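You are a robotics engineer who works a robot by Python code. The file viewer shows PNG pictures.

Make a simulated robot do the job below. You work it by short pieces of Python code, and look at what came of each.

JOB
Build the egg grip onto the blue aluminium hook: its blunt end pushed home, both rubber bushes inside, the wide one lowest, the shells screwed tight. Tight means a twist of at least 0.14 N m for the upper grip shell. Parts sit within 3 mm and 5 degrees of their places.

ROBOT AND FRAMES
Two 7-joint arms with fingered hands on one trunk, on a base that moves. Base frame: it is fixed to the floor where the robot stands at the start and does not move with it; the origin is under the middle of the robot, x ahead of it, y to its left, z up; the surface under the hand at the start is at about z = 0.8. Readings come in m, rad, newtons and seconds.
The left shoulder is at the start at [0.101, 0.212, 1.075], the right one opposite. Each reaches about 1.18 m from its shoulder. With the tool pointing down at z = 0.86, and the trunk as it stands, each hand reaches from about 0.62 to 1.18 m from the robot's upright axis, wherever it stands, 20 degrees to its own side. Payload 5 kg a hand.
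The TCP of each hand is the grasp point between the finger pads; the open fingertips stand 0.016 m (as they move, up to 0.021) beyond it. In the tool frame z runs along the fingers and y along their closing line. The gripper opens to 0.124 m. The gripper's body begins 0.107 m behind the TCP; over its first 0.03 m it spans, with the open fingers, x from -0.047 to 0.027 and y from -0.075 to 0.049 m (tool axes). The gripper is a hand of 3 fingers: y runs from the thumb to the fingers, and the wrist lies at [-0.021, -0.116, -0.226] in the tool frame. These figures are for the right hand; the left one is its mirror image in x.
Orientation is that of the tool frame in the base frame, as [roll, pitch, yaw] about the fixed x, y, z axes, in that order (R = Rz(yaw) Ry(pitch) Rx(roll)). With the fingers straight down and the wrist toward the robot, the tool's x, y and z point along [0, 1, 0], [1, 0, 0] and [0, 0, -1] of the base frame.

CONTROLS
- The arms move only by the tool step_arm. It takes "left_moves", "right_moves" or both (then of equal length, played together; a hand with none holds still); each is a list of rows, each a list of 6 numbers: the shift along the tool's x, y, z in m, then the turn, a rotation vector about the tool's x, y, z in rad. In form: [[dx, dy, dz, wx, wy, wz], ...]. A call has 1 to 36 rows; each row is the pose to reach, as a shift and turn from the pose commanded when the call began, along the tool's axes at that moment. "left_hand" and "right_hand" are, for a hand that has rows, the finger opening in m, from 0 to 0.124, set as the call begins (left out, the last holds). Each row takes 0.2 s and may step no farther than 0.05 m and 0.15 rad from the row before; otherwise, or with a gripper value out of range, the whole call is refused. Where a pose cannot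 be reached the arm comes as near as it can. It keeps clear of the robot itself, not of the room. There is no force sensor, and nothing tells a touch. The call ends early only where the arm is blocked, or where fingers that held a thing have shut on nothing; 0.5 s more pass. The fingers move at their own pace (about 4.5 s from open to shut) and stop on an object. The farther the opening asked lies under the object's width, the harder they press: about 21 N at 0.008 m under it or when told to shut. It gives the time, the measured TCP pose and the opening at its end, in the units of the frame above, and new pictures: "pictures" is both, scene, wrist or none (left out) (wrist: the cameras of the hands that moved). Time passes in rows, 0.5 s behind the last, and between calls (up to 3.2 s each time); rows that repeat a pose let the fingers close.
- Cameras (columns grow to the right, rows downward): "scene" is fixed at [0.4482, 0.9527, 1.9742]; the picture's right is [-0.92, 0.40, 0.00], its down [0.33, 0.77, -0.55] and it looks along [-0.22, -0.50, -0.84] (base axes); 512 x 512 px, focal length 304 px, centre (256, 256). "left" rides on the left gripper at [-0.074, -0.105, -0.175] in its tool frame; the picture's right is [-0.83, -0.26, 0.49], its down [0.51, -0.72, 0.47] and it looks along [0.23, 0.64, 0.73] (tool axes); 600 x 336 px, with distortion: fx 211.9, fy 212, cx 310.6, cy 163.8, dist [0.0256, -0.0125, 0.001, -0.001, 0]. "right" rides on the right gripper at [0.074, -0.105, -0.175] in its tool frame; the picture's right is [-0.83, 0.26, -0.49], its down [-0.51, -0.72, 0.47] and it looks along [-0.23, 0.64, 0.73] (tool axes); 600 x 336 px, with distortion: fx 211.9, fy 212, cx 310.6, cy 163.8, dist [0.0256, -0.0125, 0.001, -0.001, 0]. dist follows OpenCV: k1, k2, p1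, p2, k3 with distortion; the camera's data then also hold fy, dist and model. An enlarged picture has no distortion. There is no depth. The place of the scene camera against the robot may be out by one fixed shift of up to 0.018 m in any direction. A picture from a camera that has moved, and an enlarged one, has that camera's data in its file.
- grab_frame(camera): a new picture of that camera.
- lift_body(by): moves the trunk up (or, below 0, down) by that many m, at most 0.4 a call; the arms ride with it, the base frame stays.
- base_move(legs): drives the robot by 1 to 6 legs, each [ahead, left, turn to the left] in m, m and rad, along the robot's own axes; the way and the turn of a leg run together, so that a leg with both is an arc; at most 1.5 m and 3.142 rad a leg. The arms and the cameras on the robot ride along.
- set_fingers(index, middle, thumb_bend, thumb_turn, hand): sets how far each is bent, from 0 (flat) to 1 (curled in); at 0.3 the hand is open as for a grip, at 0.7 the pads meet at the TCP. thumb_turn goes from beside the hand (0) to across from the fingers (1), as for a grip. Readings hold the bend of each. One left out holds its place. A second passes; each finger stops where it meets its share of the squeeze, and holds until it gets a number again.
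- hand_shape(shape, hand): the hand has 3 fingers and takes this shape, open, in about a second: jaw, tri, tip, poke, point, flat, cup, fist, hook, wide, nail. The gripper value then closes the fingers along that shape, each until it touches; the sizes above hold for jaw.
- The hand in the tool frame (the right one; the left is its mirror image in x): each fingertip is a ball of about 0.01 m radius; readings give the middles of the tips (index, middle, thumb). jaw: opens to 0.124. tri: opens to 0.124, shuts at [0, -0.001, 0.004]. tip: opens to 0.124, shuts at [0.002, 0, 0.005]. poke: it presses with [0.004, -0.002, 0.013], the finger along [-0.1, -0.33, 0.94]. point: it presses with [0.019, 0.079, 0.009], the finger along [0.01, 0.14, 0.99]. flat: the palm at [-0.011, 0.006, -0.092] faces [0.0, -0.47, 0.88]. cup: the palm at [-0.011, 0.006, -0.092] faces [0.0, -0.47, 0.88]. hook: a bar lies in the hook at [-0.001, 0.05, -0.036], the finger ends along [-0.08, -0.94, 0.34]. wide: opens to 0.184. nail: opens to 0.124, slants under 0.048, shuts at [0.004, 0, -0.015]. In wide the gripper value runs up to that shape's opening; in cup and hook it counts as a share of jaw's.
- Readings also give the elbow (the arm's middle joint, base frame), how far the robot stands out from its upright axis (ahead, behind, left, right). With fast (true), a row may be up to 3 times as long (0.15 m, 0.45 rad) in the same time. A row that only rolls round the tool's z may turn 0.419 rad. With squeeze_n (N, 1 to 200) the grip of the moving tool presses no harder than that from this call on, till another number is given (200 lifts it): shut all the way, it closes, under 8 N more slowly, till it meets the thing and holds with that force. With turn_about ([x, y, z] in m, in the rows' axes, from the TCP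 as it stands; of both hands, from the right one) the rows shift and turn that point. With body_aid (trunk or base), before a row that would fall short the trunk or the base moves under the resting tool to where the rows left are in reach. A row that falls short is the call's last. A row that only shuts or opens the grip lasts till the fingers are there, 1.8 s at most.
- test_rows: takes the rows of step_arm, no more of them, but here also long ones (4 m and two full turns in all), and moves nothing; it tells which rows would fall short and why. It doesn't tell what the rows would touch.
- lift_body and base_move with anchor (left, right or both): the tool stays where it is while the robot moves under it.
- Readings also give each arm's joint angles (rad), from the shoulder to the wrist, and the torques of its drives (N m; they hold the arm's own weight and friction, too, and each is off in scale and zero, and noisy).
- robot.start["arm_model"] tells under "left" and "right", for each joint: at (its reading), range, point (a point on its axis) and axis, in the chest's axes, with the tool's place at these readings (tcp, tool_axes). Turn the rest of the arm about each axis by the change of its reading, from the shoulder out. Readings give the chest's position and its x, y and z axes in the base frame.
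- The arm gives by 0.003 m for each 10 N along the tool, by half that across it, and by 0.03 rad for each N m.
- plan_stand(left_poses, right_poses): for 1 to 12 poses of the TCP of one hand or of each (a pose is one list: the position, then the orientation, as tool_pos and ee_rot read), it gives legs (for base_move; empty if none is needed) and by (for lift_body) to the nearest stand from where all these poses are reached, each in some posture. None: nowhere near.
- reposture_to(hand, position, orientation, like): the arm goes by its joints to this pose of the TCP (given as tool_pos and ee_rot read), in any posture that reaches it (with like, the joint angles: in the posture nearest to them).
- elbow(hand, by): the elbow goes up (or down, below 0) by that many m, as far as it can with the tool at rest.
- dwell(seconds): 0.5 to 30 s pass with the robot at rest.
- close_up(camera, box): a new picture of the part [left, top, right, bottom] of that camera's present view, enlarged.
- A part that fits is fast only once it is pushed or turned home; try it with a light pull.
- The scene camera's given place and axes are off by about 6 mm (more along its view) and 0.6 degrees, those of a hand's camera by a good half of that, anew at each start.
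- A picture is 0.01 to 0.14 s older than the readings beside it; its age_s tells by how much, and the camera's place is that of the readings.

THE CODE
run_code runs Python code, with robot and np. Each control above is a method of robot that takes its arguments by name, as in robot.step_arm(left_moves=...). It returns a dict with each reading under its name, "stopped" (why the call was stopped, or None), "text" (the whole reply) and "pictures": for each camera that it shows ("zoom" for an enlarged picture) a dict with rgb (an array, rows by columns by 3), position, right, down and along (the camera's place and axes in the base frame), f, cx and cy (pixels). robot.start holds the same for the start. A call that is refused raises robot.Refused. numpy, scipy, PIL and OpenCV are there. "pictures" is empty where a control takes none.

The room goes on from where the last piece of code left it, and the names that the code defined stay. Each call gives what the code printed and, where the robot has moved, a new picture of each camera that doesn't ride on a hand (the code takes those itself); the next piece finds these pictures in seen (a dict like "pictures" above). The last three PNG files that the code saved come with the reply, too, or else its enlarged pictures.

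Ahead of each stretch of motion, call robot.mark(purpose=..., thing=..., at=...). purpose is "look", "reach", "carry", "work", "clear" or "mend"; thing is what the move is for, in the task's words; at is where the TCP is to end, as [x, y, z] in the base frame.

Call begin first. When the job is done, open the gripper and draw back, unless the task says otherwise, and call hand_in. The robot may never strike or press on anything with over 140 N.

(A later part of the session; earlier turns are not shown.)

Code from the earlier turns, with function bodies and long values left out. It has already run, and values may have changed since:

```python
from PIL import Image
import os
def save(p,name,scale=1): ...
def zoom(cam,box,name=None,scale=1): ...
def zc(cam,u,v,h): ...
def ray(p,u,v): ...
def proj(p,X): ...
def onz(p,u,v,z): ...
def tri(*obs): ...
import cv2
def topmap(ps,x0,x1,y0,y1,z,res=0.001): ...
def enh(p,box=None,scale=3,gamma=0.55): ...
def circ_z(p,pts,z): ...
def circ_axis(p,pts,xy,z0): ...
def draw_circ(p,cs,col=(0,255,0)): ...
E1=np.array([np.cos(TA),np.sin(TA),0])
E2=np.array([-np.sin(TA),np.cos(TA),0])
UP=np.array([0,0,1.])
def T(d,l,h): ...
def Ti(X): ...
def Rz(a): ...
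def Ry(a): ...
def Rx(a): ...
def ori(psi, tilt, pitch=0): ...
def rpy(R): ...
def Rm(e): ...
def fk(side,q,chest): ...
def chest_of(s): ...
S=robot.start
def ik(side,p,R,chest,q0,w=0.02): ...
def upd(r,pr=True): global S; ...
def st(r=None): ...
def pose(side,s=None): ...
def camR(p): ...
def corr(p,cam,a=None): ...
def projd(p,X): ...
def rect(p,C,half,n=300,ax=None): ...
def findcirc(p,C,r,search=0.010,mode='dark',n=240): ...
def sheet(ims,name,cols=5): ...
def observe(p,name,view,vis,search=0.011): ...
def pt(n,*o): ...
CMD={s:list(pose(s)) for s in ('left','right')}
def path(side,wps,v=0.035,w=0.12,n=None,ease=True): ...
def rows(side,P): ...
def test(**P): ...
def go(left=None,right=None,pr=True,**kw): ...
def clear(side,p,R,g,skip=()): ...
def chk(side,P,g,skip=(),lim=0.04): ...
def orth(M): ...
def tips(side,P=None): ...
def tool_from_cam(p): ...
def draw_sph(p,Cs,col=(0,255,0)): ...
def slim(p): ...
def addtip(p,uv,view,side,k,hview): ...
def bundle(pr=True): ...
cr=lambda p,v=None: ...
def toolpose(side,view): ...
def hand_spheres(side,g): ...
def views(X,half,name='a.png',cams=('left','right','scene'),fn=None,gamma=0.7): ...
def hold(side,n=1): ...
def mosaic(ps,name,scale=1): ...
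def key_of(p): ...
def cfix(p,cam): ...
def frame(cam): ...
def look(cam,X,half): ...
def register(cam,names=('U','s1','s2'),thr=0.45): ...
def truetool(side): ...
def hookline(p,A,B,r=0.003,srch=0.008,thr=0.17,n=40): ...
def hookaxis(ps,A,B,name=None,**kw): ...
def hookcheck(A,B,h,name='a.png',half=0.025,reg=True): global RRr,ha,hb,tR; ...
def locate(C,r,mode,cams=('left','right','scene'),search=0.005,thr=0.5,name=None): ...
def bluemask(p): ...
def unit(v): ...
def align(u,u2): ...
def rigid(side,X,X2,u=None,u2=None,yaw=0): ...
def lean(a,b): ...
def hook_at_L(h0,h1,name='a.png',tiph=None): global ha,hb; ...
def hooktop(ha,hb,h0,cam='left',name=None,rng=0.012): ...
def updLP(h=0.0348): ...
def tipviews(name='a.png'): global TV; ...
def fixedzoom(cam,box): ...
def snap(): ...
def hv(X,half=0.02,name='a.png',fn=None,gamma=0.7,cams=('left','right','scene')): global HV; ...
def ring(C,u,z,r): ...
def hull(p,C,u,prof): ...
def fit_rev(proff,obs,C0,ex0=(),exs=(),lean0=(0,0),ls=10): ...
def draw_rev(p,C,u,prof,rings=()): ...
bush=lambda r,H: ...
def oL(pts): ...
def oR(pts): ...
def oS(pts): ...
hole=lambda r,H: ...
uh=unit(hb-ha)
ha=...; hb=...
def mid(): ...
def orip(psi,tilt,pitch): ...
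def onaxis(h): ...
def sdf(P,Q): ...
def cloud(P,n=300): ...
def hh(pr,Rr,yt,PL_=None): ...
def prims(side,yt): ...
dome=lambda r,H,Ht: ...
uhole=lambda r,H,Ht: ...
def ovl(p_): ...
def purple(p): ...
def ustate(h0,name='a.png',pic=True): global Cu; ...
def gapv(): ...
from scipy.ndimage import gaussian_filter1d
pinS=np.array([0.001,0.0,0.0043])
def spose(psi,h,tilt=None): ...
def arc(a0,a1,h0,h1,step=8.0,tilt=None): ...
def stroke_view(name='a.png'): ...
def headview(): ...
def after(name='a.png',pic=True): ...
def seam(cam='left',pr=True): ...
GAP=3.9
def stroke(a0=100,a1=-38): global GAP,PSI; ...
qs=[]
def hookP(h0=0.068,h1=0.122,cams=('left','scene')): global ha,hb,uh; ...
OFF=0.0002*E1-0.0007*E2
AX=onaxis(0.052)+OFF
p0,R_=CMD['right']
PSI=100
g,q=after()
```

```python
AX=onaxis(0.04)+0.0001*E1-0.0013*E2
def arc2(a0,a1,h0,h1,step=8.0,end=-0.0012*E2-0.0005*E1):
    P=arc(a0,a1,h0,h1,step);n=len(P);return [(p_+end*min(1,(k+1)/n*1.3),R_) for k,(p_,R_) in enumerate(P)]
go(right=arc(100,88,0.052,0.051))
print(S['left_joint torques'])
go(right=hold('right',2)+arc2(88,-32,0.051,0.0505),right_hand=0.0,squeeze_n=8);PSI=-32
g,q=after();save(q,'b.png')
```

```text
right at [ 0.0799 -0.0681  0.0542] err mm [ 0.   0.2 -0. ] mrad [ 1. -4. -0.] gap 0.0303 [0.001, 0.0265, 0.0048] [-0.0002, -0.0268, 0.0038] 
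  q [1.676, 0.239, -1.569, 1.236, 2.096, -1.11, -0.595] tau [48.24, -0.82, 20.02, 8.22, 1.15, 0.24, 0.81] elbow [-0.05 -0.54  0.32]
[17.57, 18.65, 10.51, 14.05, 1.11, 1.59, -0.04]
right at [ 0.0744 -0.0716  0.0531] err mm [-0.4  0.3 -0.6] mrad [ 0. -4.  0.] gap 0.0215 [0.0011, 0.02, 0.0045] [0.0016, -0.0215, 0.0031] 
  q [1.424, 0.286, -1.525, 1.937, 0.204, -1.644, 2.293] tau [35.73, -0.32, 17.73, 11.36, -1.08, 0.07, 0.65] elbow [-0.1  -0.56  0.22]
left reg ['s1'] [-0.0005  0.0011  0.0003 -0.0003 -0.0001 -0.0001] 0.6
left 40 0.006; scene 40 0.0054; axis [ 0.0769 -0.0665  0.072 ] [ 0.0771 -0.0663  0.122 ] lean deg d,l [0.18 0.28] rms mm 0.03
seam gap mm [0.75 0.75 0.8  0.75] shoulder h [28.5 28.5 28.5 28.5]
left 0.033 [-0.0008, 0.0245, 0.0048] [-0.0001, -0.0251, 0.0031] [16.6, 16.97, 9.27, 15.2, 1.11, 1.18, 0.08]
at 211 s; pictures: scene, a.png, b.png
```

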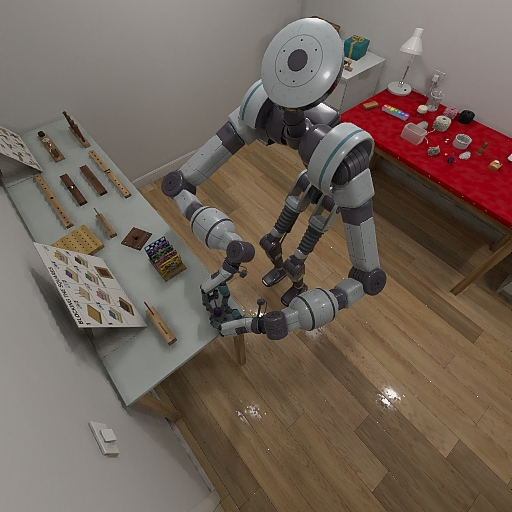

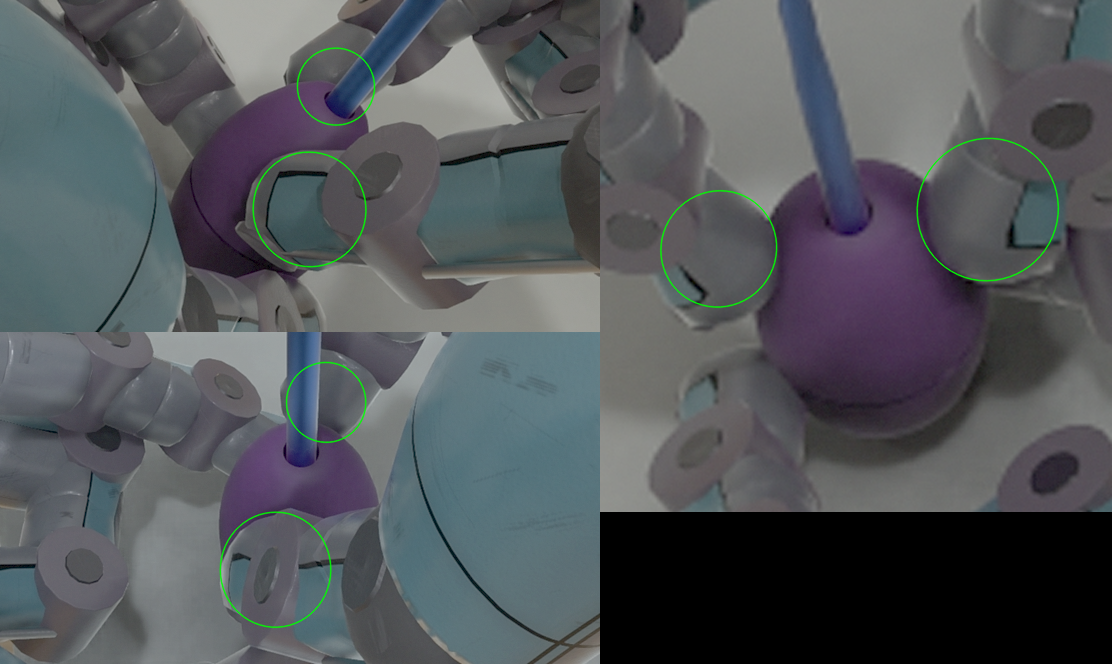

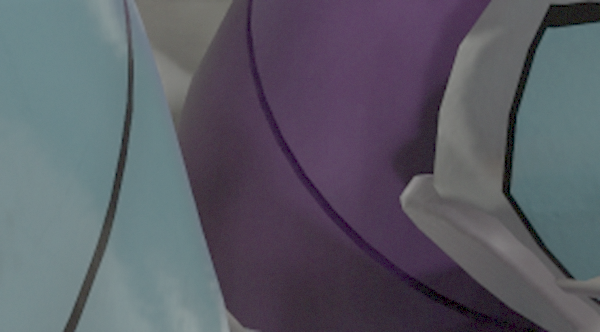

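```python
def back(a0,h,gap=0.031):
    global PSI
    p0,R_=CMD['right']
    go(right=[(p0+UP*0.003,R_)]+arc(PSI,a0-16,0.0555,0.0555,8.4)+arc(a0-16,a0,0.0555,h),right_hand=gap,pr=False);PSI=a0
def heads():
    X=onaxis(0.148);out=[]
    for c_ in ('left','scene'):
        p=look(c_,X,0.014)
        if c_=='scene':
            uv=proj(p,X);p=enh(p,[uv[0]-50,uv[1]-55,uv[0]+50,uv[1]+55],3,0.7)
        else: p=enh(p,[150,0,450,332],1,0.7)
        out.append(p['rgb'])
    return out
back(86,0.0505)
go(right=hold('right',2)+arc2(86,-32,0.0505,0.0503),right_hand=0.0,squeeze_n=8);PSI=-32
g,q=after();HD=heads();sheet([q['rgb'][:,150:450]]+HD,'b.png')
```

```text
right at [ 0.0755 -0.0709  0.0532] err mm [ 0.4  1.3 -0.3] mrad [ 8. -1.  6.] gap 0.0192 [0.0015, 0.0194, 0.0063] [0.0012, -0.0233, 0.0039] 
  q [1.435, 0.29, -1.534, 1.939, 0.209, -1.634, 2.306] tau [36.92, -2.98, 19.41, 11.89, -1.46, 0.17, 0.66] elbow [-0.1  -0.57  0.22]
left reg ['s1'] [-0.0005  0.001   0.0003 -0.0003 -0.0001 -0.0001] 0.5
left 31 0.006; scene 40 0.0053; axis [ 0.0766 -0.0632  0.072 ] [ 0.0769 -0.0592  0.122 ] lean deg d,l [0.36 4.56] rms mm 0.03
seam gap mm [0.35 0.35 0.3  0.35] shoulder h [27.9 28.  28.1 28.2]
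left 0.0314 [-0.001, 0.0236, 0.0051] [-0.0007, -0.0248, 0.0037] [16.94, 16.09, 10.3, 13.36, 0.79, 1.11, 0.04]
at 219 s; pictures: scene, a.png, b.png
```

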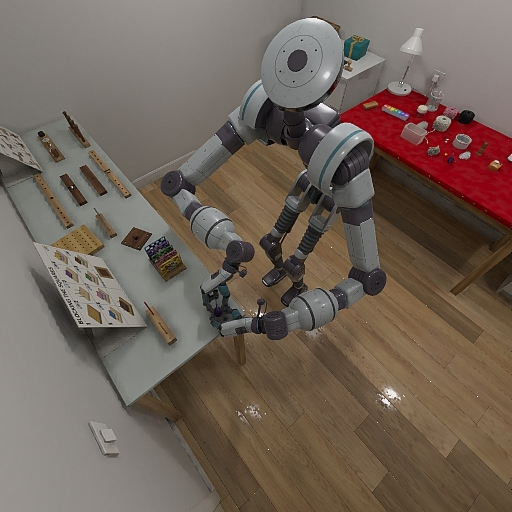

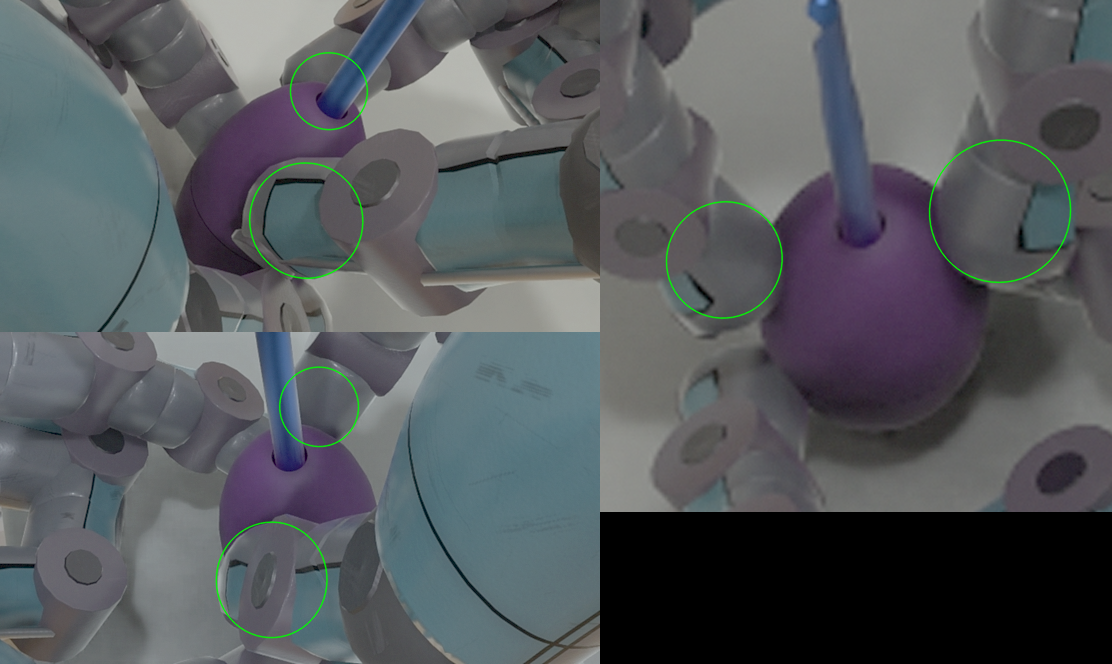

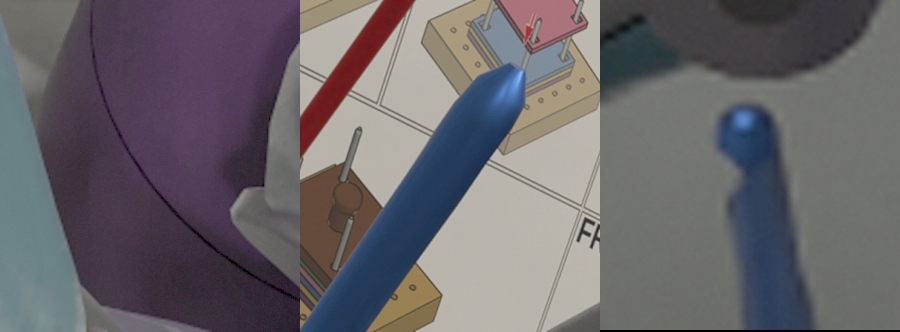

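```python
back(82,0.0485,0.034)
g,q=after();HD0=heads();sheet([q['rgb'][:,150:450]]+HD0,'b.png');print(pose('right')[0]-CMD['right'][0],Ti(onaxis(0.048)),Ti(AX))
```

```text
left no marks
left 40 0.0056; scene 34 0.0056; axis [ 0.0769 -0.067   0.072 ] [ 0.0769 -0.0668  0.122 ] lean deg d,l [-0.03  0.14] rms mm 0.06
seam gap mm [0.35 0.35 0.3  0.3 ] shoulder h [30. 30. 30. 30.]
left 0.0324 [-0.0008, 0.0252, 0.0049] [-0.0004, -0.0259, 0.0033] [16.35, 16.67, 9.72, 15.18, 1.06, 1.43, -0.02]
[-0.0012  0.001  -0.0022] [ 0.0769 -0.067   0.048 ] [ 0.0769 -0.0682  0.04  ]
at 223 s; pictures: scene, a.png, b.png
```

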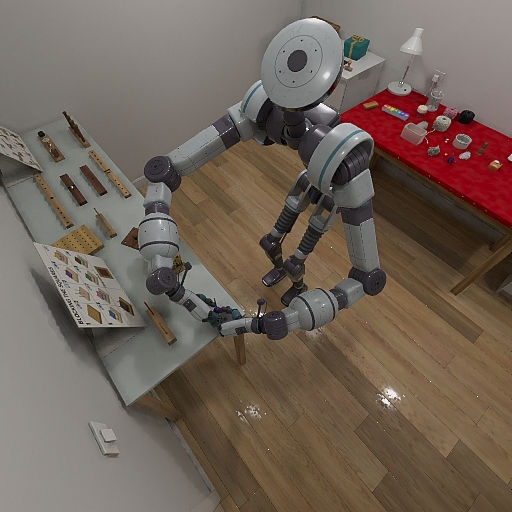

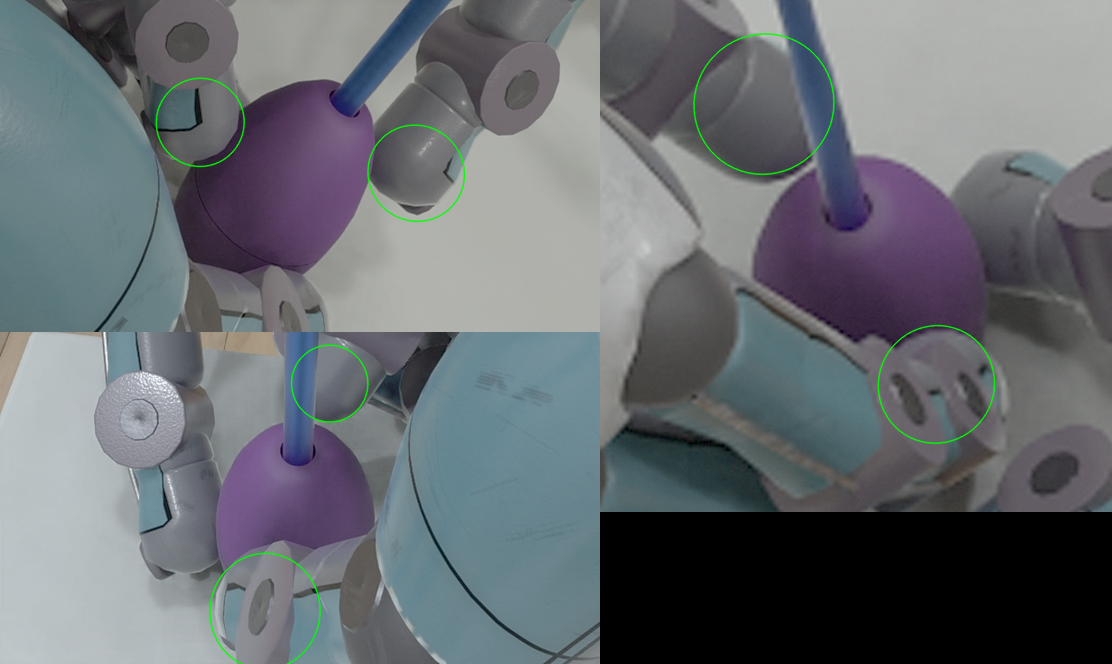

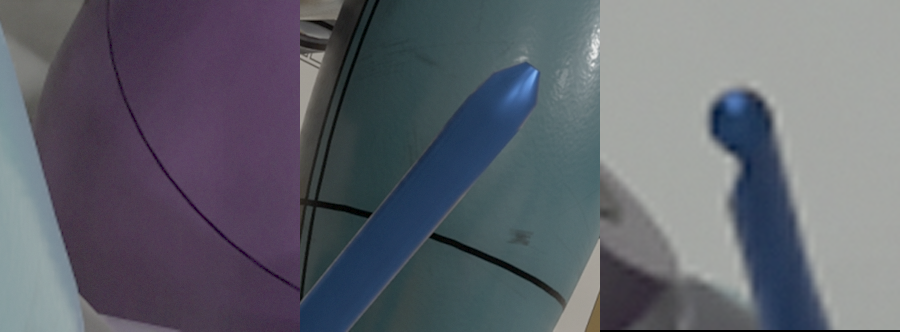

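```python
BXF=[255,175,375,245]
def fing(): return enh(fixedzoom('right',BXF),None,1,0.6)
go(right=hold('right',2),right_hand=0.0,squeeze_n=15);f0=fing()
go(right=arc(82,26,0.0485,0.0483,6.0));PSI=26;f1=fing()
g,q=after();HD1=heads();sheet([q['rgb'][:,150:450]]+HD1,'b.png');mosaic([f0,f1],'c.png')
```

```text
right at [ 0.0788 -0.0675  0.0495] err mm [-1.4  0.8 -2.2] mrad [ 4.  2. -0.] gap 0.024 [0.0025, 0.0196, 0.0044] [-0.0006, -0.0242, 0.0035] 
  q [1.684, 0.279, -1.6, 1.297, 2.091, -1.004, -0.506] tau [48.13, 0.79, 21.89, 7.7, 1.13, 0.3, 0.64] elbow [-0.05 -0.56  0.33]
right at [ 0.078  -0.0695  0.051 ] err mm [-0.6  1.3 -0.5] mrad [-2. -1.  4.] gap 0.0246 [0.0022, 0.0206, 0.0051] [-0.0017, -0.0227, 0.0028] 
  q [1.747, 0.478, -1.784, 1.819, 0.789, -0.599, 1.428] tau [41.86, 1.42, 23.18, 7.75, -0.66, 1.04, 0.91] elbow [-0.07 -0.65  0.36]
left reg ['s1'] [ 0.0004  0.0004  0.0001 -0.0001  0.0001  0.    ] 0.1
left 35 0.0056; scene 40 0.0057; axis [ 0.0756 -0.066   0.072 ] [ 0.0748 -0.0652  0.122 ] lean deg d,l [-0.87  0.91] rms mm 0.07
seam gap mm [0.3  0.35 0.3  0.3 ] shoulder h [29.2 29.2 29.2 29.2]
left 0.0324 [-0.0011, 0.0242, 0.0043] [0.0001, -0.0252, 0.0037] [17.47, 15.65, 9.82, 15.06, 0.86, 1.12, 0.22]
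at 227 s; pictures: scene, a.png, b.png, c.png
```

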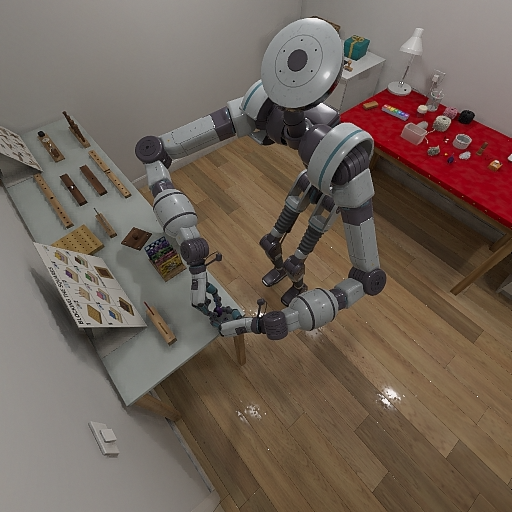

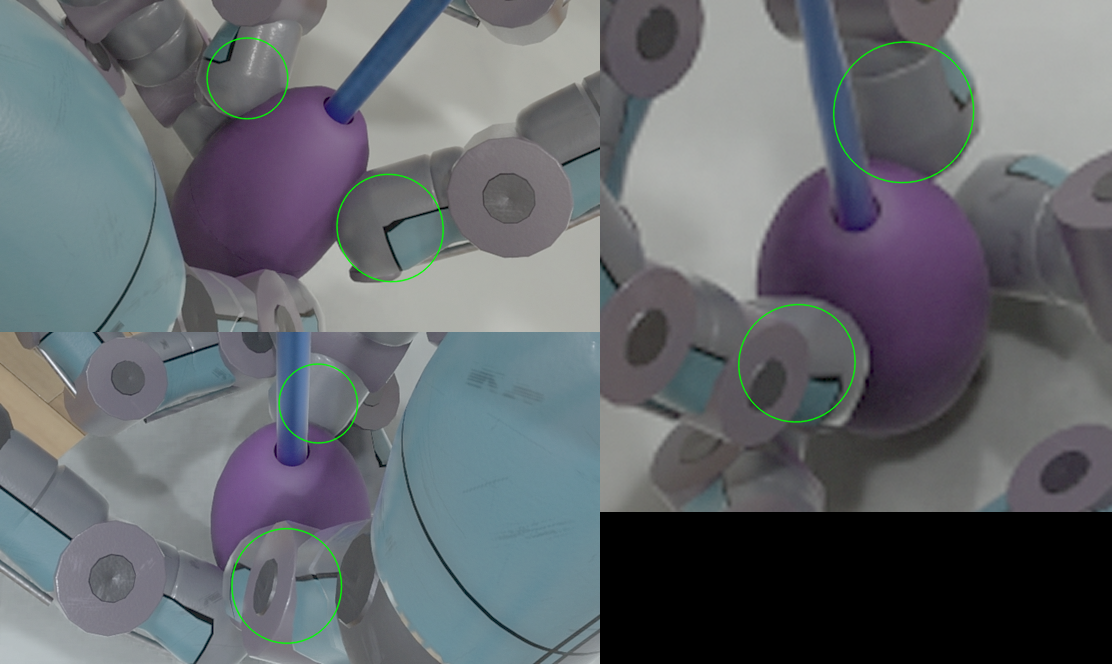

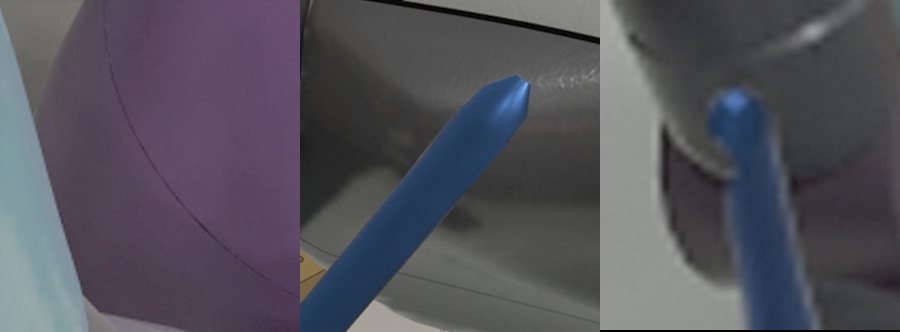

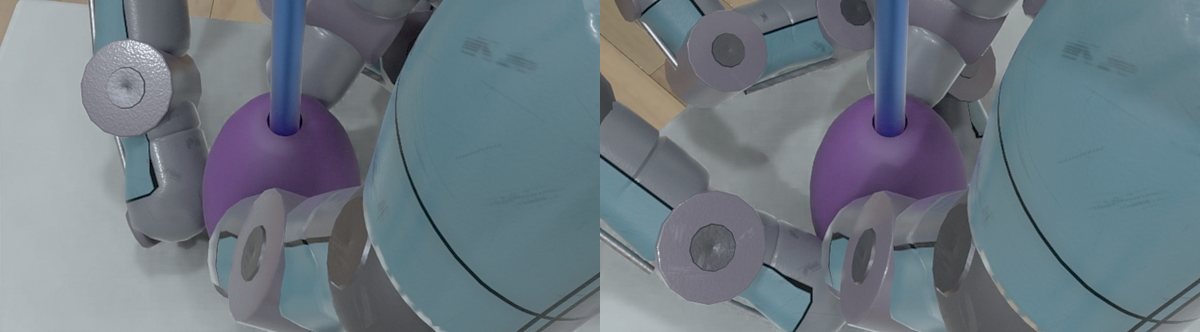

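```python
f1b=fing()
go(right=arc(26,4,0.0485,0.0485,4.0));PSI=4;f2=fing()
g,q=after();HD2=heads();sheet([q['rgb'][:,150:450]]+HD2,'b.png');mosaic([f1b,f2],'c.png')
```

```text
right at [ 0.0762 -0.0693  0.0525] err mm [-1.4  1.6  0.8] mrad [2. 0. 3.] gap 0.0241 [0.0022, 0.0206, 0.0051] [-0.0017, -0.0227, 0.0028] 
  q [1.581, 0.463, -1.632, 1.929, 0.436, -0.997, 1.855] tau [41.23, 0.05, 21.68, 11.1, -1.29, 0.83, 1.0] elbow [-0.09 -0.64  0.29]
left reg ['s1'] [ 0.0007  0.0009  0.0003 -0.0002  0.0002  0.    ] 0.5
left 30 0.0057; scene 40 0.0054; axis [ 0.0762 -0.0647  0.072 ] [ 0.0755 -0.063   0.122 ] lean deg d,l [-0.75  1.96] rms mm 0.04
seam gap mm [0.35 0.3  0.35 0.3 ] shoulder h [27.8 27.8 27.8 27.8]
left 0.0312 [-0.0017, 0.0249, 0.0041] [0.0012, -0.0237, 0.0023] [14.56, 17.02, 9.5, 13.42, 0.76, 1.25, 0.05]
at 229 s; pictures: scene, a.png, b.png, c.png
```

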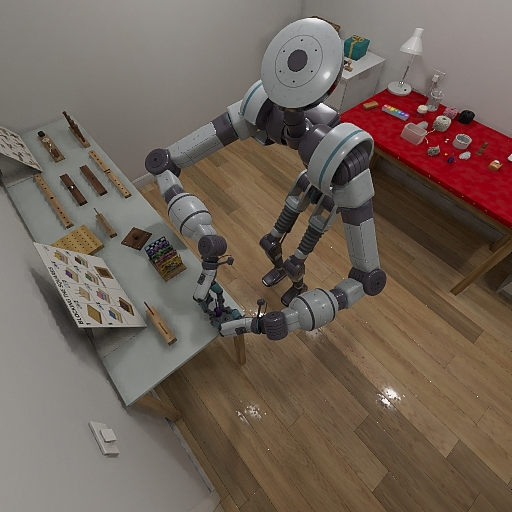

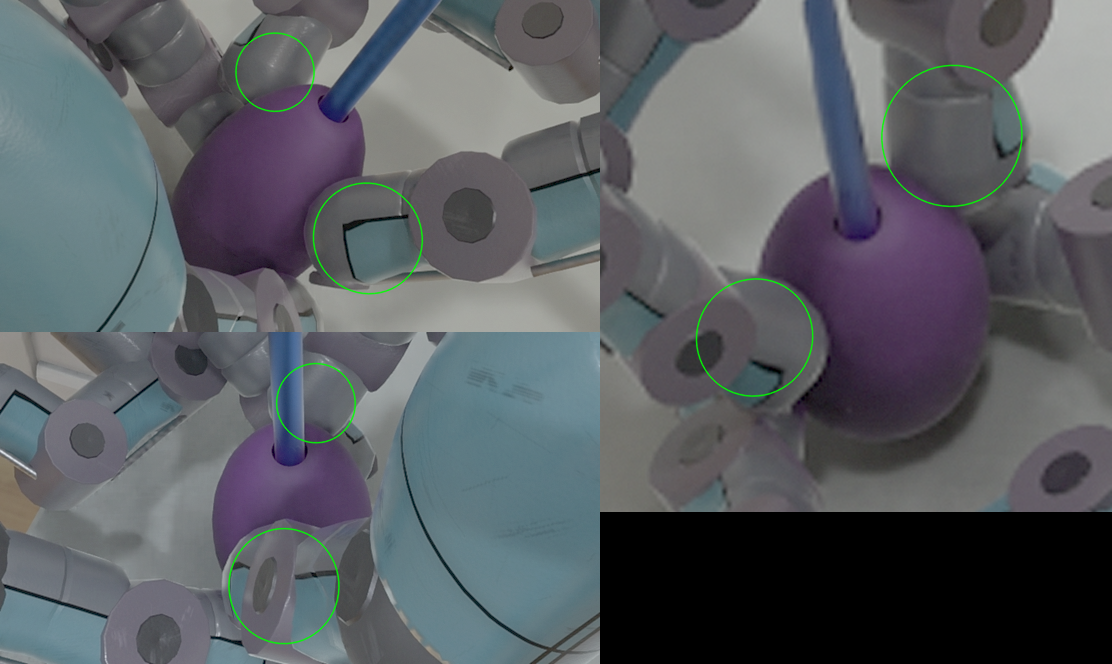

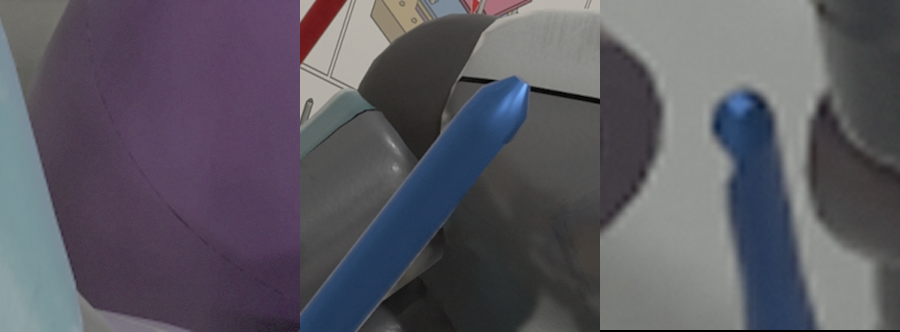

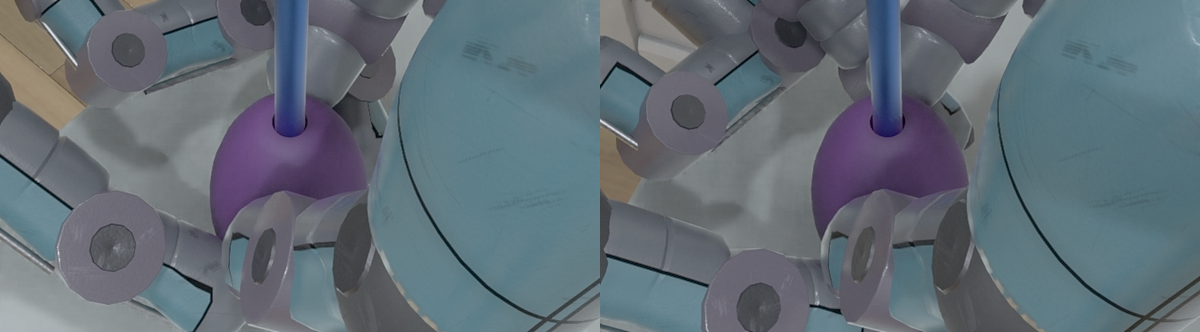

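```python
import glob,re,json
fs=sorted(glob.glob('*_zoom.png'),key=lambda s:int(s.split('_')[0]));print(len(fs),fs[:3]);print(Image.open(fs[100]).info)
def wrench_cols(side,q):
    p,R,J,A=fk(side,q,chest_of(S));c=p+R@pinS
    return np.hstack([np.cross(A,c-J),A])
q=[1.304,0.408,-1.166,1.976,0.55,-1.211,1.239]
Jm=wrench_cols('right',q);dt=np.array([31.87,4.13,13.06,10.77,-0.32,0.03,0.61])-np.mean([[38.57,1.26,19.77,13.55,-0.91,1.27,0.7],[38.44,1.55,20.0,12.83,-0.71,0.99,0.85],[38.01,1.55,19.31,14.46,-0.93,1.11,0.84],[38.46,2.21,18.81,13.7,-0.86,1.19,0.89]],0)
sg=np.array([.8,.8,.7,.8,.15,.15,.12]);F=np.linalg.lstsq(Jm[:,:3]/sg[:,None],dt/sg,rcond=None)[0];print(F,dt-Jm[:,:3]@F);print(Jm)
```

```text
0 []
Traceback (most recent call last):
  File "code102", line 3, in <module>
    fs=sorted(glob.glob('*_zoom.png'),key=lambda s:int(s.split('_')[0]));print(len(fs),fs[:3]);print(Image.open(fs[100]).info)
                                                                                                                ~~^^^^^
IndexError: list index out of range
at 229 s; pictures: none, as the robot has not moved
```

```python
print(os.getcwd(),os.listdir('.')[:20])
def wrench_cols(side,q):
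    p,R,J,A=fk(side,q,chest_of(S));c=p+R@pinS
    return np.hstack([np.cross(A,c-J),A])
q=[1.304,0.408,-1.166,1.976,0.55,-1.211,1.239]
Jm=wrench_cols('right',q);dt=np.array([31.87,4.13,13.06,10.77,-0.32,0.03,0.61])-np.mean([[38.57,1.26,19.77,13.55,-0.91,1.27,0.7],[38.44,1.55,20.0,12.83,-0.71,0.99,0.85],[38.01,1.55,19.31,14.46,-0.93,1.11,0.84],[38.46,2.21,18.81,13.7,-0.86,1.19,0.89]],0)
sg=np.array([.8,.8,.7,.8,.15,.15,.12]);F=np.linalg.lstsq(Jm[:,:3]/sg[:,None],dt/sg,rcond=None)[0];print(F,dt-Jm[:,:3]@F)
mosaic([enh(x,[190,0,400,332],2.8,1) for x in (f0,f2)],'a.png')
```

```text
/workdir/runs/start0 ['now.json', '.link', '.new', 'a.png', '.mark', 'c.png', '.shown', 'printed.txt', 'pics', 'b.png']
[  0.2058   2.8913 -11.6191] [-0.2107  1.0758 -0.6997  0.8885 -0.0692  0.0881  0.0475]
at 229 s; pictures: a.png
```

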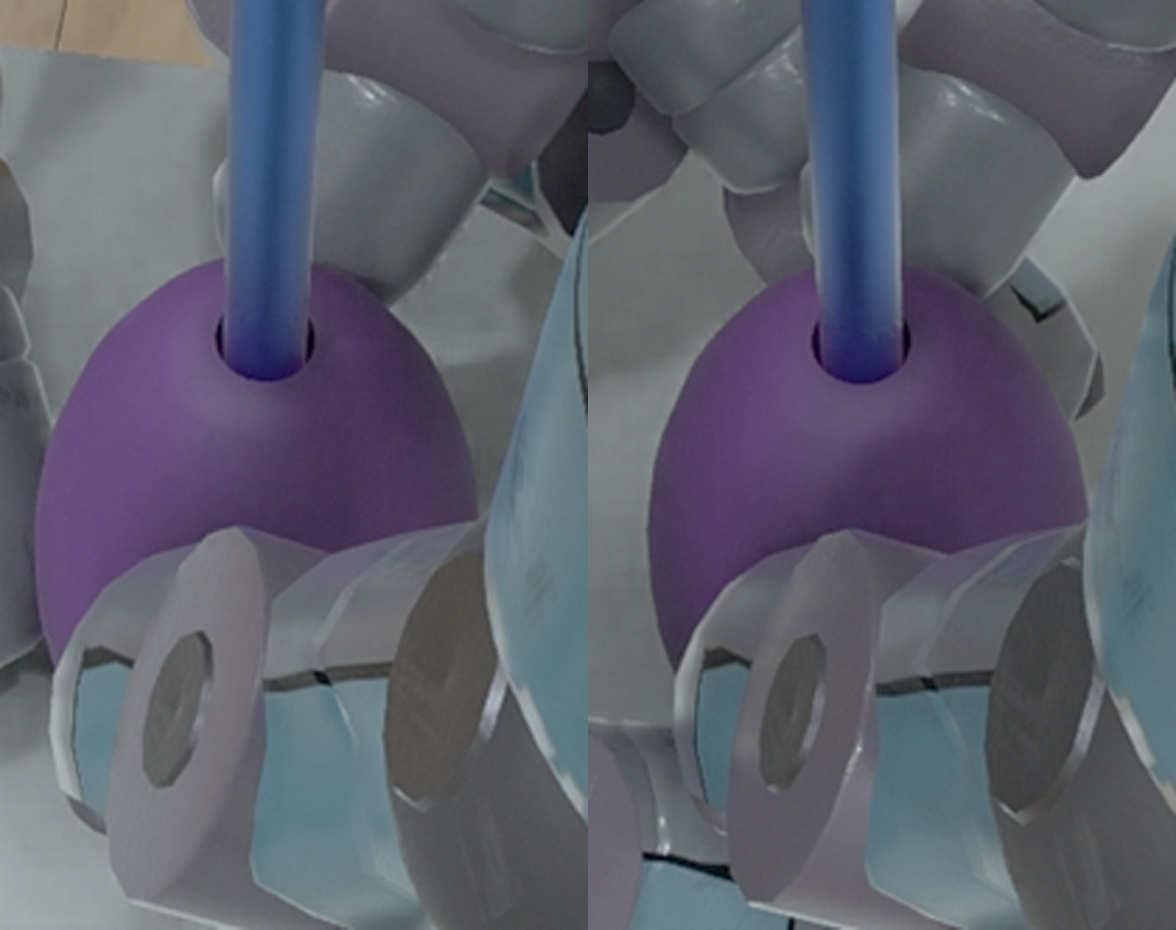

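```python
fs=sorted(glob.glob('pics/*.png'),key=lambda s:int(re.findall(r'\d+',s)[0]) if re.findall(r'\d+',s) else 0);print(len(fs),fs[:3],fs[-3:])
print(Image.open(fs[-1]).info)
rs=[f for f in fs if 'right' in f];print(len(rs))
for f in rs[:60]: print(f,str(Image.open(f).info)[:90])
```

```text
1045 ['pics/000_scene.png', 'pics/000_left.png', 'pics/000_right.png'] ['pics/1138_zoom.png', 'pics/1139_zoom.png', 'pics/1140_scene.png']
{}
107
pics/000_right.png {}
pics/003_right.png {}
pics/038_right.png {}
pics/041_right.png {}
pics/056_right.png {}
pics/067_right.png {}
pics/073_right.png {}
pics/076_right.png {}
pics/085_right.png {}
pics/094_right.png {}
pics/100_right.png {}
pics/103_right.png {}
pics/108_right.png {}
pics/116_right.png {}
pics/124_right.png {}
pics/135_right.png {}
pics/145_right.png {}
pics/153_right.png {}
pics/158_right.png {}
pics/161_right.png {}
pics/169_right.png {}
pics/177_right.png {}
pics/181_right.png {}
pics/184_right.png {}
pics/196_right.png {}
pics/200_right.png {}
pics/203_right.png {}
pics/216_right.png {}
pics/220_right.png {}
pics/223_right.png {}
pics/236_right.png {}
pics/240_right.png {}
pics/243_right.png {}
pics/257_right.png {}
pics/263_right.png {}
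pics/274_right.png {}
pics/278_right.png {}
pics/281_right.png {}
pics/292_right.png {}
pics/297_right.png {}
pics/303_right.png {}
pics/316_right.png {}
pics/320_right.png {}
pics/338_right.png {}
pics/341_right.png {}
pics/345_right.png {}
pics/357_right.png {}
pics/362_right.png {}
pics/376_right.png {}
pics/381_right.png {}
pics/395_right.png {}
pics/400_right.png {}
pics/418_right.png {}
pics/423_right.png {}
pics/433_right.png {}
pics/442_right.png {}
pics/444_right.png {}
pics/452_right.png {}
pics/454_right.png {}
pics/466_right.png {}
at 229 s; pictures: none, as the robot has not moved
```

```python
def num(f): return int(re.findall(r'\d+',f)[0])
def ld(f): return np.asarray(Image.open(f).convert('RGB'))
def track(ref,im,box,m=5):
    up=lambda a:cv2.resize(a.astype(np.float32),None,fx=8,fy=8,interpolation=cv2.INTER_CUBIC)
    t=up(ref[box[1]:box[3],box[0]:box[2]]);s=up(im[box[1]-m:box[3]+m,box[0]-m:box[2]+m]);r=cv2.matchTemplate(s,t,cv2.TM_CCOEFF_NORMED);_,v,_,l=cv2.minMaxLoc(r);return (l[0]/8-m,l[1]/8-m,round(v,2))
A=[f for f in rs if 338<=num(f)<=520];ref=ld([f for f in A if num(f)==376][0])
tiles=[]
for f in A:
    print(num(f),track(ref,ld(f),(306,212,322,236)))
    t=cv2.resize(ld(f)[185:250,295:345],None,fx=4,fy=4,interpolation=cv2.INTER_CUBIC);cv2.putText(t,str(num(f)),(2,14),0,0.5,(255,255,0));tiles.append(t)
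B=rs[-5:];ref=ld(B[-2])
for f in B:
    print(num(f),track(ref,ld(f),(303,220,318,240)))
    t=cv2.resize(ld(f)[185:250,295:345],None,fx=4,fy=4,interpolation=cv2.INTER_CUBIC);cv2.putText(t,str(num(f)),(2,14),0,0.5,(255,255,0));tiles.append(t)
sheet(tiles,'a.png',7)
```

```text
338 (0.25, 0.125, 0.56)
341 (0.25, 0.25, 0.56)
345 (0.25, 0.25, 0.56)
357 (0.0, 0.125, 0.82)
362 (-0.125, 0.125, 0.82)
376 (0.0, 0.0, 1.0)
381 (0.0, 0.0, 1.0)
395 (0.0, 0.125, 0.94)
400 (0.0, 0.125, 0.94)
418 (0.0, 0.125, 0.94)
423 (0.0, 0.125, 0.94)
433 (0.0, 0.125, 0.94)
442 (0.125, 0.25, 0.95)
444 (0.125, 0.25, 0.95)
452 (0.125, 0.125, 0.94)
454 (0.125, 0.125, 0.94)
466 (-0.75, 2.125, 0.81)
468 (-0.75, 2.125, 0.81)
503 (-0.375, 2.375, 0.79)
517 (0.625, 2.25, 0.8)
1064 (-2.125, -2.25, 0.94)
1080 (-2.375, -1.375, 0.93)
1096 (-2.875, 3.25, 0.62)
1116 (0.0, 0.0, 1.0)
1135 (-0.125, -0.375, 0.94)
at 229 s; pictures: a.png
```

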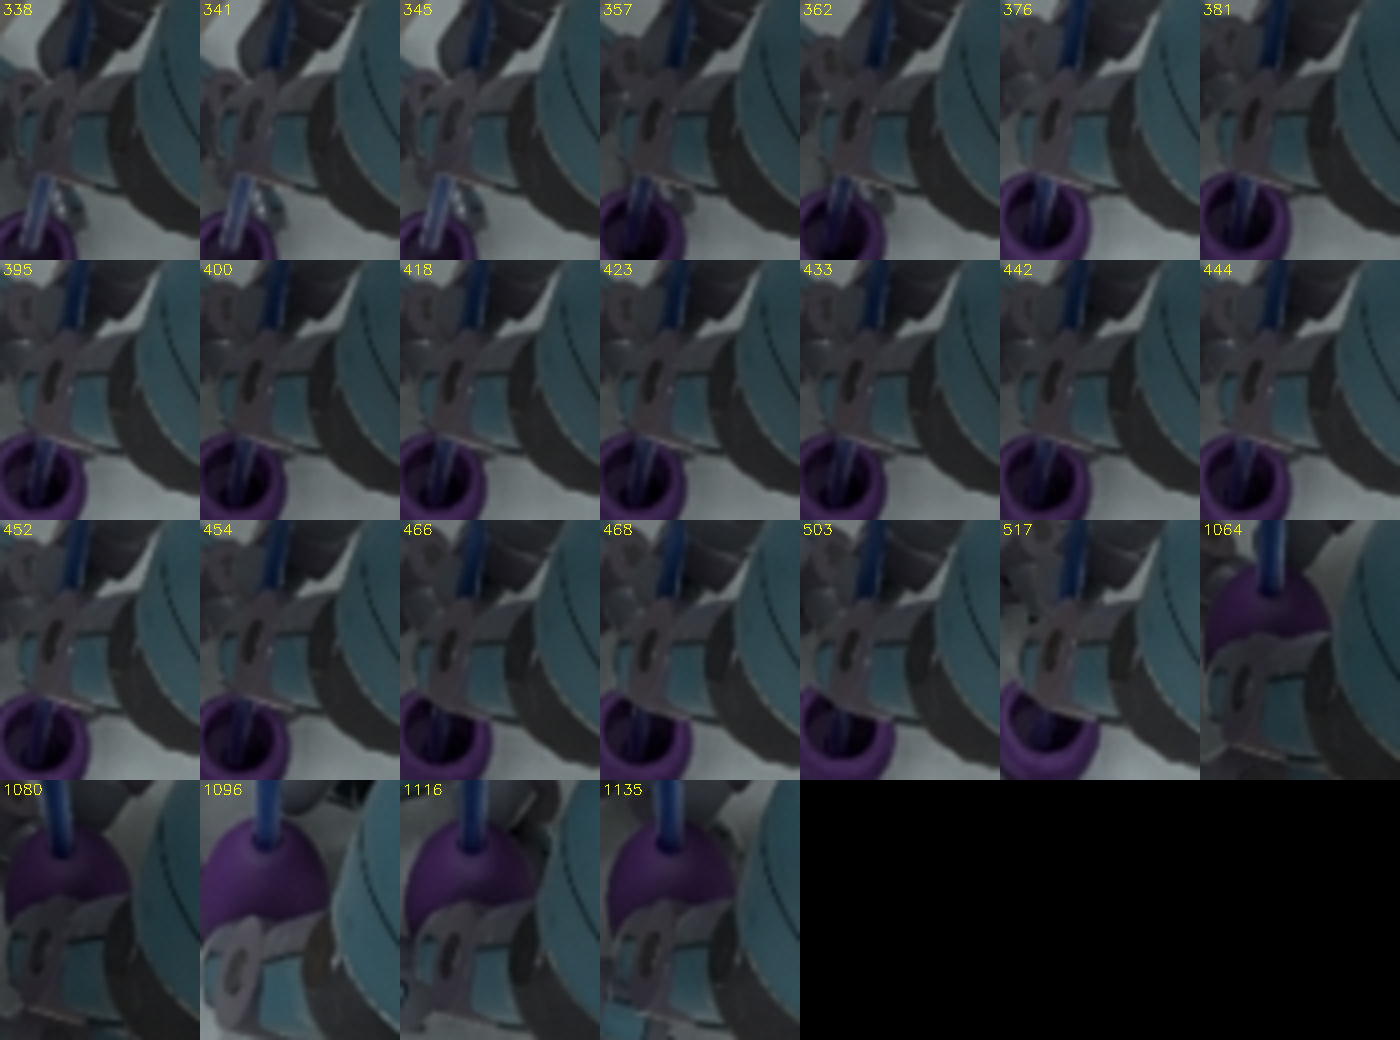

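```python
tauR0=np.array(S['right_joint torques']);tauL0=np.array(S['left_joint torques'])
g0=gapv();p0,R_=CMD['right']
robot.mark(purpose='work',thing='upper grip shell',at=[float(x) for x in p0+UP*0.009])
go(right=[spose(5,0.0495),spose(6,0.0505),spose(6,0.0508)]);PSI=6
tauR1=np.array(S['right_joint torques']);tauL1=np.array(S['left_joint torques']);g1=gapv();print(S['left_tool_pos'],tauL1)
go(right=[spose(6,0.0508+0.0012*k) for k in range(1,7)])
tauR2=np.array(S['right_joint torques']);tauL2=np.array(S['left_joint torques']);g2=gapv();print(S['left_tool_pos'],tauL2,S['left_finger_gap'])
def force(side,dt):
    Jm=wrench_cols(side,S[side+'_joint angles']);return np.linalg.lstsq(Jm[:,:3]/sg[:,None],dt/sg,rcond=None)[0]
Lfree=np.mean([[18.23,18.1,9.43,15.32,0.83,1.14,0.0],[17.1,17.72,9.51,14.39,1.17,1.26,0.15],[17.82,17.34,10.51,13.92,0.95,1.28,0.0],[17.85,18.18,11.29,15.43,0.84,1.34,0.26]],0)
print('right',force('right',tauR2-tauR1),force('right',tauR1-tauR0),'left',force('left',tauL2-Lfree),force('left',tauL1-Lfree),force('left',tauL0-Lfree))
mosaic([g1,g2],'a.png')
```

```text
right at [ 0.0773 -0.0697  0.053 ] err mm [-0.3  1.5 -1. ] mrad [-2. -2.  6.] gap 0.023 [0.0022, 0.0206, 0.0051] [0.0002, -0.0226, 0.0027] 
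  q [1.595, 0.466, -1.639, 1.922, 0.464, -0.963, 1.815] tau [43.08, 0.64, 24.01, 11.44, -1.45, 1.2, 0.83] elbow [-0.09 -0.65  0.29]
[0.3887, 0.449, 0.8193] [16.21 18.07  9.41 13.63  0.48  0.99  0.09]
right at [ 0.0766 -0.0699  0.0616] err mm [-0.9  1.1  0.4] mrad [-2. -3.  2.] gap 0.0162 [0.0042, 0.0149, 0.0053] [0.0043, -0.0174, 0.0028] 
  q [1.6, 0.471, -1.63, 1.936, 0.471, -0.976, 1.817] tau [38.37, 2.92, 19.66, 11.12, -0.75, 0.49, 0.82] elbow [-0.09 -0.65  0.3 ]
[0.387, 0.448, 0.8184] [17.29 16.64 11.28 14.45  1.02  1.61  0.12] 0.0308
right [-1.0073 -1.4467 -5.8601] [-0.499  -1.7464  4.0956] left [1.3127 0.1365 0.271 ] [ 0.1722  0.135  -2.445 ] [ 1.1007 -0.7741 -2.2715]
at 232 s; pictures: scene, a.png
```

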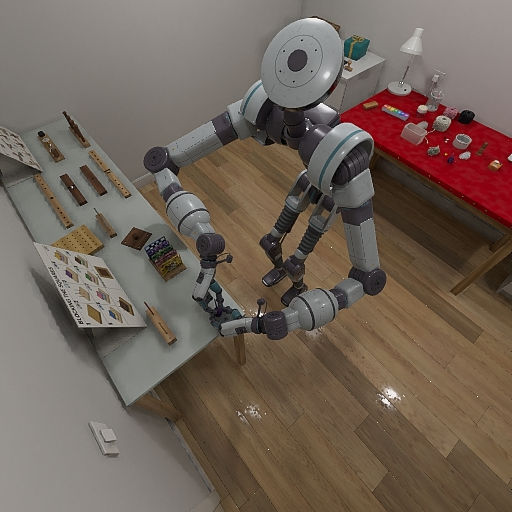

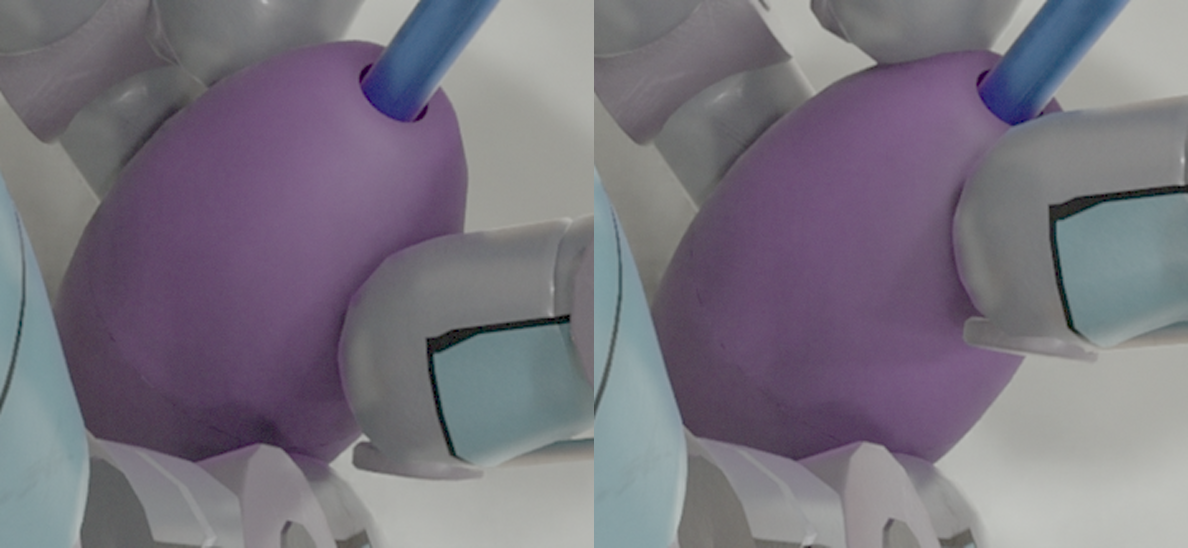

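```python
robot.mark(purpose='work',thing='upper grip shell',at=[float(x) for x in spose(42,0.046)[0]])
go(right=hold('right',2)+arc(6,66,0.058,0.0545,8.4)+arc(66,82,0.0545,0.0485),right_hand=0.034);PSI=82
g,q=after();HD0=heads();sheet([q['rgb'][:,150:450]]+HD0,'b.png');print(Ti(onaxis(0.048)),Ti(AX))
```

```text
right at [ 0.0791 -0.0675  0.0521] err mm [-1.1  0.8  0.4] mrad [1. 5. 2.] gap 0.0343 [0.0013, 0.0271, 0.0051] [-0.0009, -0.0263, 0.0035] 
  q [1.707, 0.274, -1.635, 1.292, 2.129, -0.99, -0.52] tau [45.67, 1.07, 22.82, 8.12, 0.74, -0.03, 0.81] elbow [-0.05 -0.56  0.33]
left no marks
left 40 0.0057; scene 39 0.0056; axis [ 0.0772 -0.0664  0.072 ] [ 0.0775 -0.0663  0.122 ] lean deg d,l [0.34 0.12] rms mm 0.05
seam gap mm [-2.75  0.35  0.3   0.3 ] shoulder h [29.7 29.2 29.2 29.3]
left 0.0323 [-0.0014, 0.0242, 0.0045] [-0.0004, -0.0261, 0.0021] [18.07, 17.13, 10.37, 14.07, 1.1, 1.53, 0.07]
[ 0.0771 -0.0665  0.048 ] [ 0.0769 -0.0682  0.04  ]
at 236 s; pictures: scene, a.png, b.png
```

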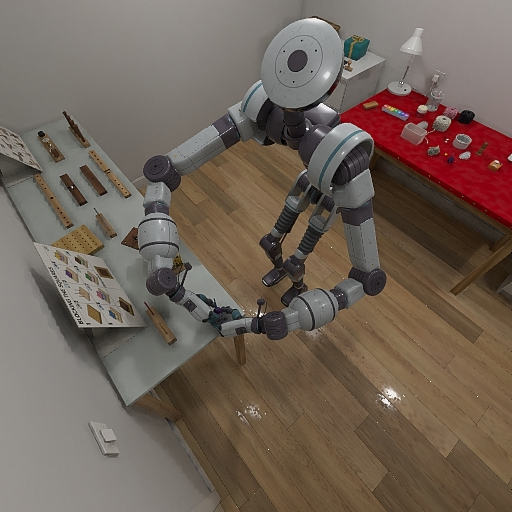

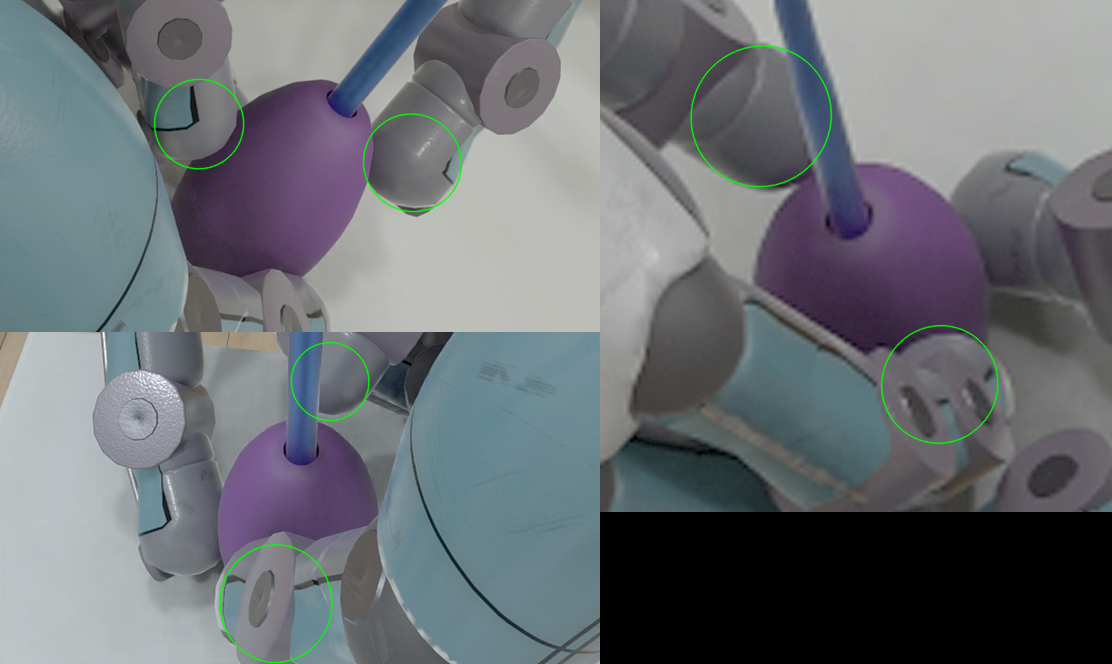

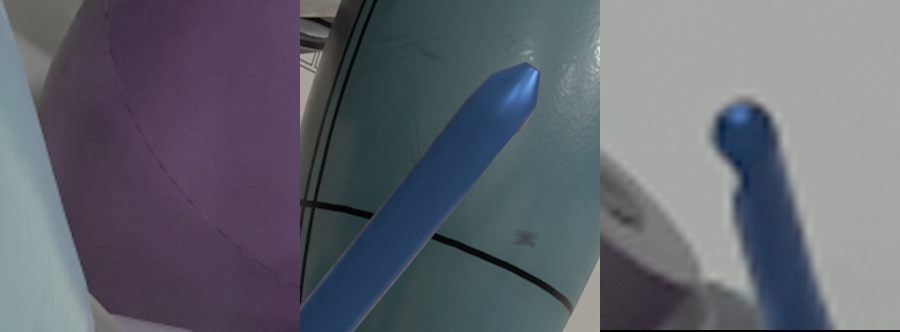

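```python
AX=AX+0.0004*E1+0.0005*E2
go(right=[spose(82,0.0478),spose(82,0.0475),spose(82,0.0465)],right_hand=0.0,squeeze_n=21);f0=fing()
go(left=hold('left',2),left_hand=0.0,squeeze_n=19)
go(right=arc(82,52,0.0458,0.045,4.0));PSI=52;f1=fing()
g,q=after();HD1=heads();sheet([q['rgb'][:,150:450]]+HD1,'b.png');mosaic([f0,f1],'c.png')
```

```text
right at [ 0.0793 -0.0675  0.0517] err mm [-1.1  0.3  2. ] mrad [-3.  3.  1.] gap 0.0232 [0.0021, 0.0188, 0.0052] [0.0009, -0.0233, 0.0031] 
  q [1.707, 0.271, -1.637, 1.286, 2.131, -0.991, -0.52] tau [46.32, -0.45, 17.93, 7.22, 0.42, 0.35, 0.61] elbow [-0.05 -0.55  0.34]
left at [ 0.0744 -0.0635  0.02  ] err mm [-1.5  0.1 -0.4] mrad [ 0. -0. -0.] gap 0.0299 [-0.0008, 0.0244, 0.0052] [-0.0003, -0.025, 0.0042] 
  q [0.407, 0.602, -0.103, 1.852, 1.41, -0.829, 0.346] tau [17.67, 17.26, 9.42, 15.0, 0.88, 1.12, 0.07] elbow [-0.48  0.22  0.08]
right at [ 0.0785 -0.0669  0.0517] err mm [-1.8  2.3  3.5] mrad [4. 3. 5.] gap 0.0229 [0.0021, 0.0188, 0.0052] [-0.0017, -0.0221, 0.0041] 
  q [1.831, 0.408, -1.857, 1.6, 1.815, -0.464, 0.22] tau [39.95, 5.29, 15.78, 3.15, -0.72, -0.25, 0.35] elbow [-0.05 -0.62  0.39]
left reg ['s1'] [ 0.0003  0.0014  0.0005 -0.0004  0.0001 -0.    ] 0.8
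left 40 0.0057; scene 40 0.0058; axis [ 0.077  -0.0655  0.072 ] [ 0.0771 -0.0654  0.122 ] lean deg d,l [0.14 0.02] rms mm 0.05
seam gap mm [0.35 0.3  0.3  0.3 ] shoulder h [27.9 28.  28.  28. ]
left 0.0299 [-0.0008, 0.0244, 0.0052] [0.002, -0.023, 0.004] [18.37, 18.86, 12.18, 12.08, 0.7, 1.36, 0.17]
at 240 s; pictures: scene, a.png, b.png, c.png
```

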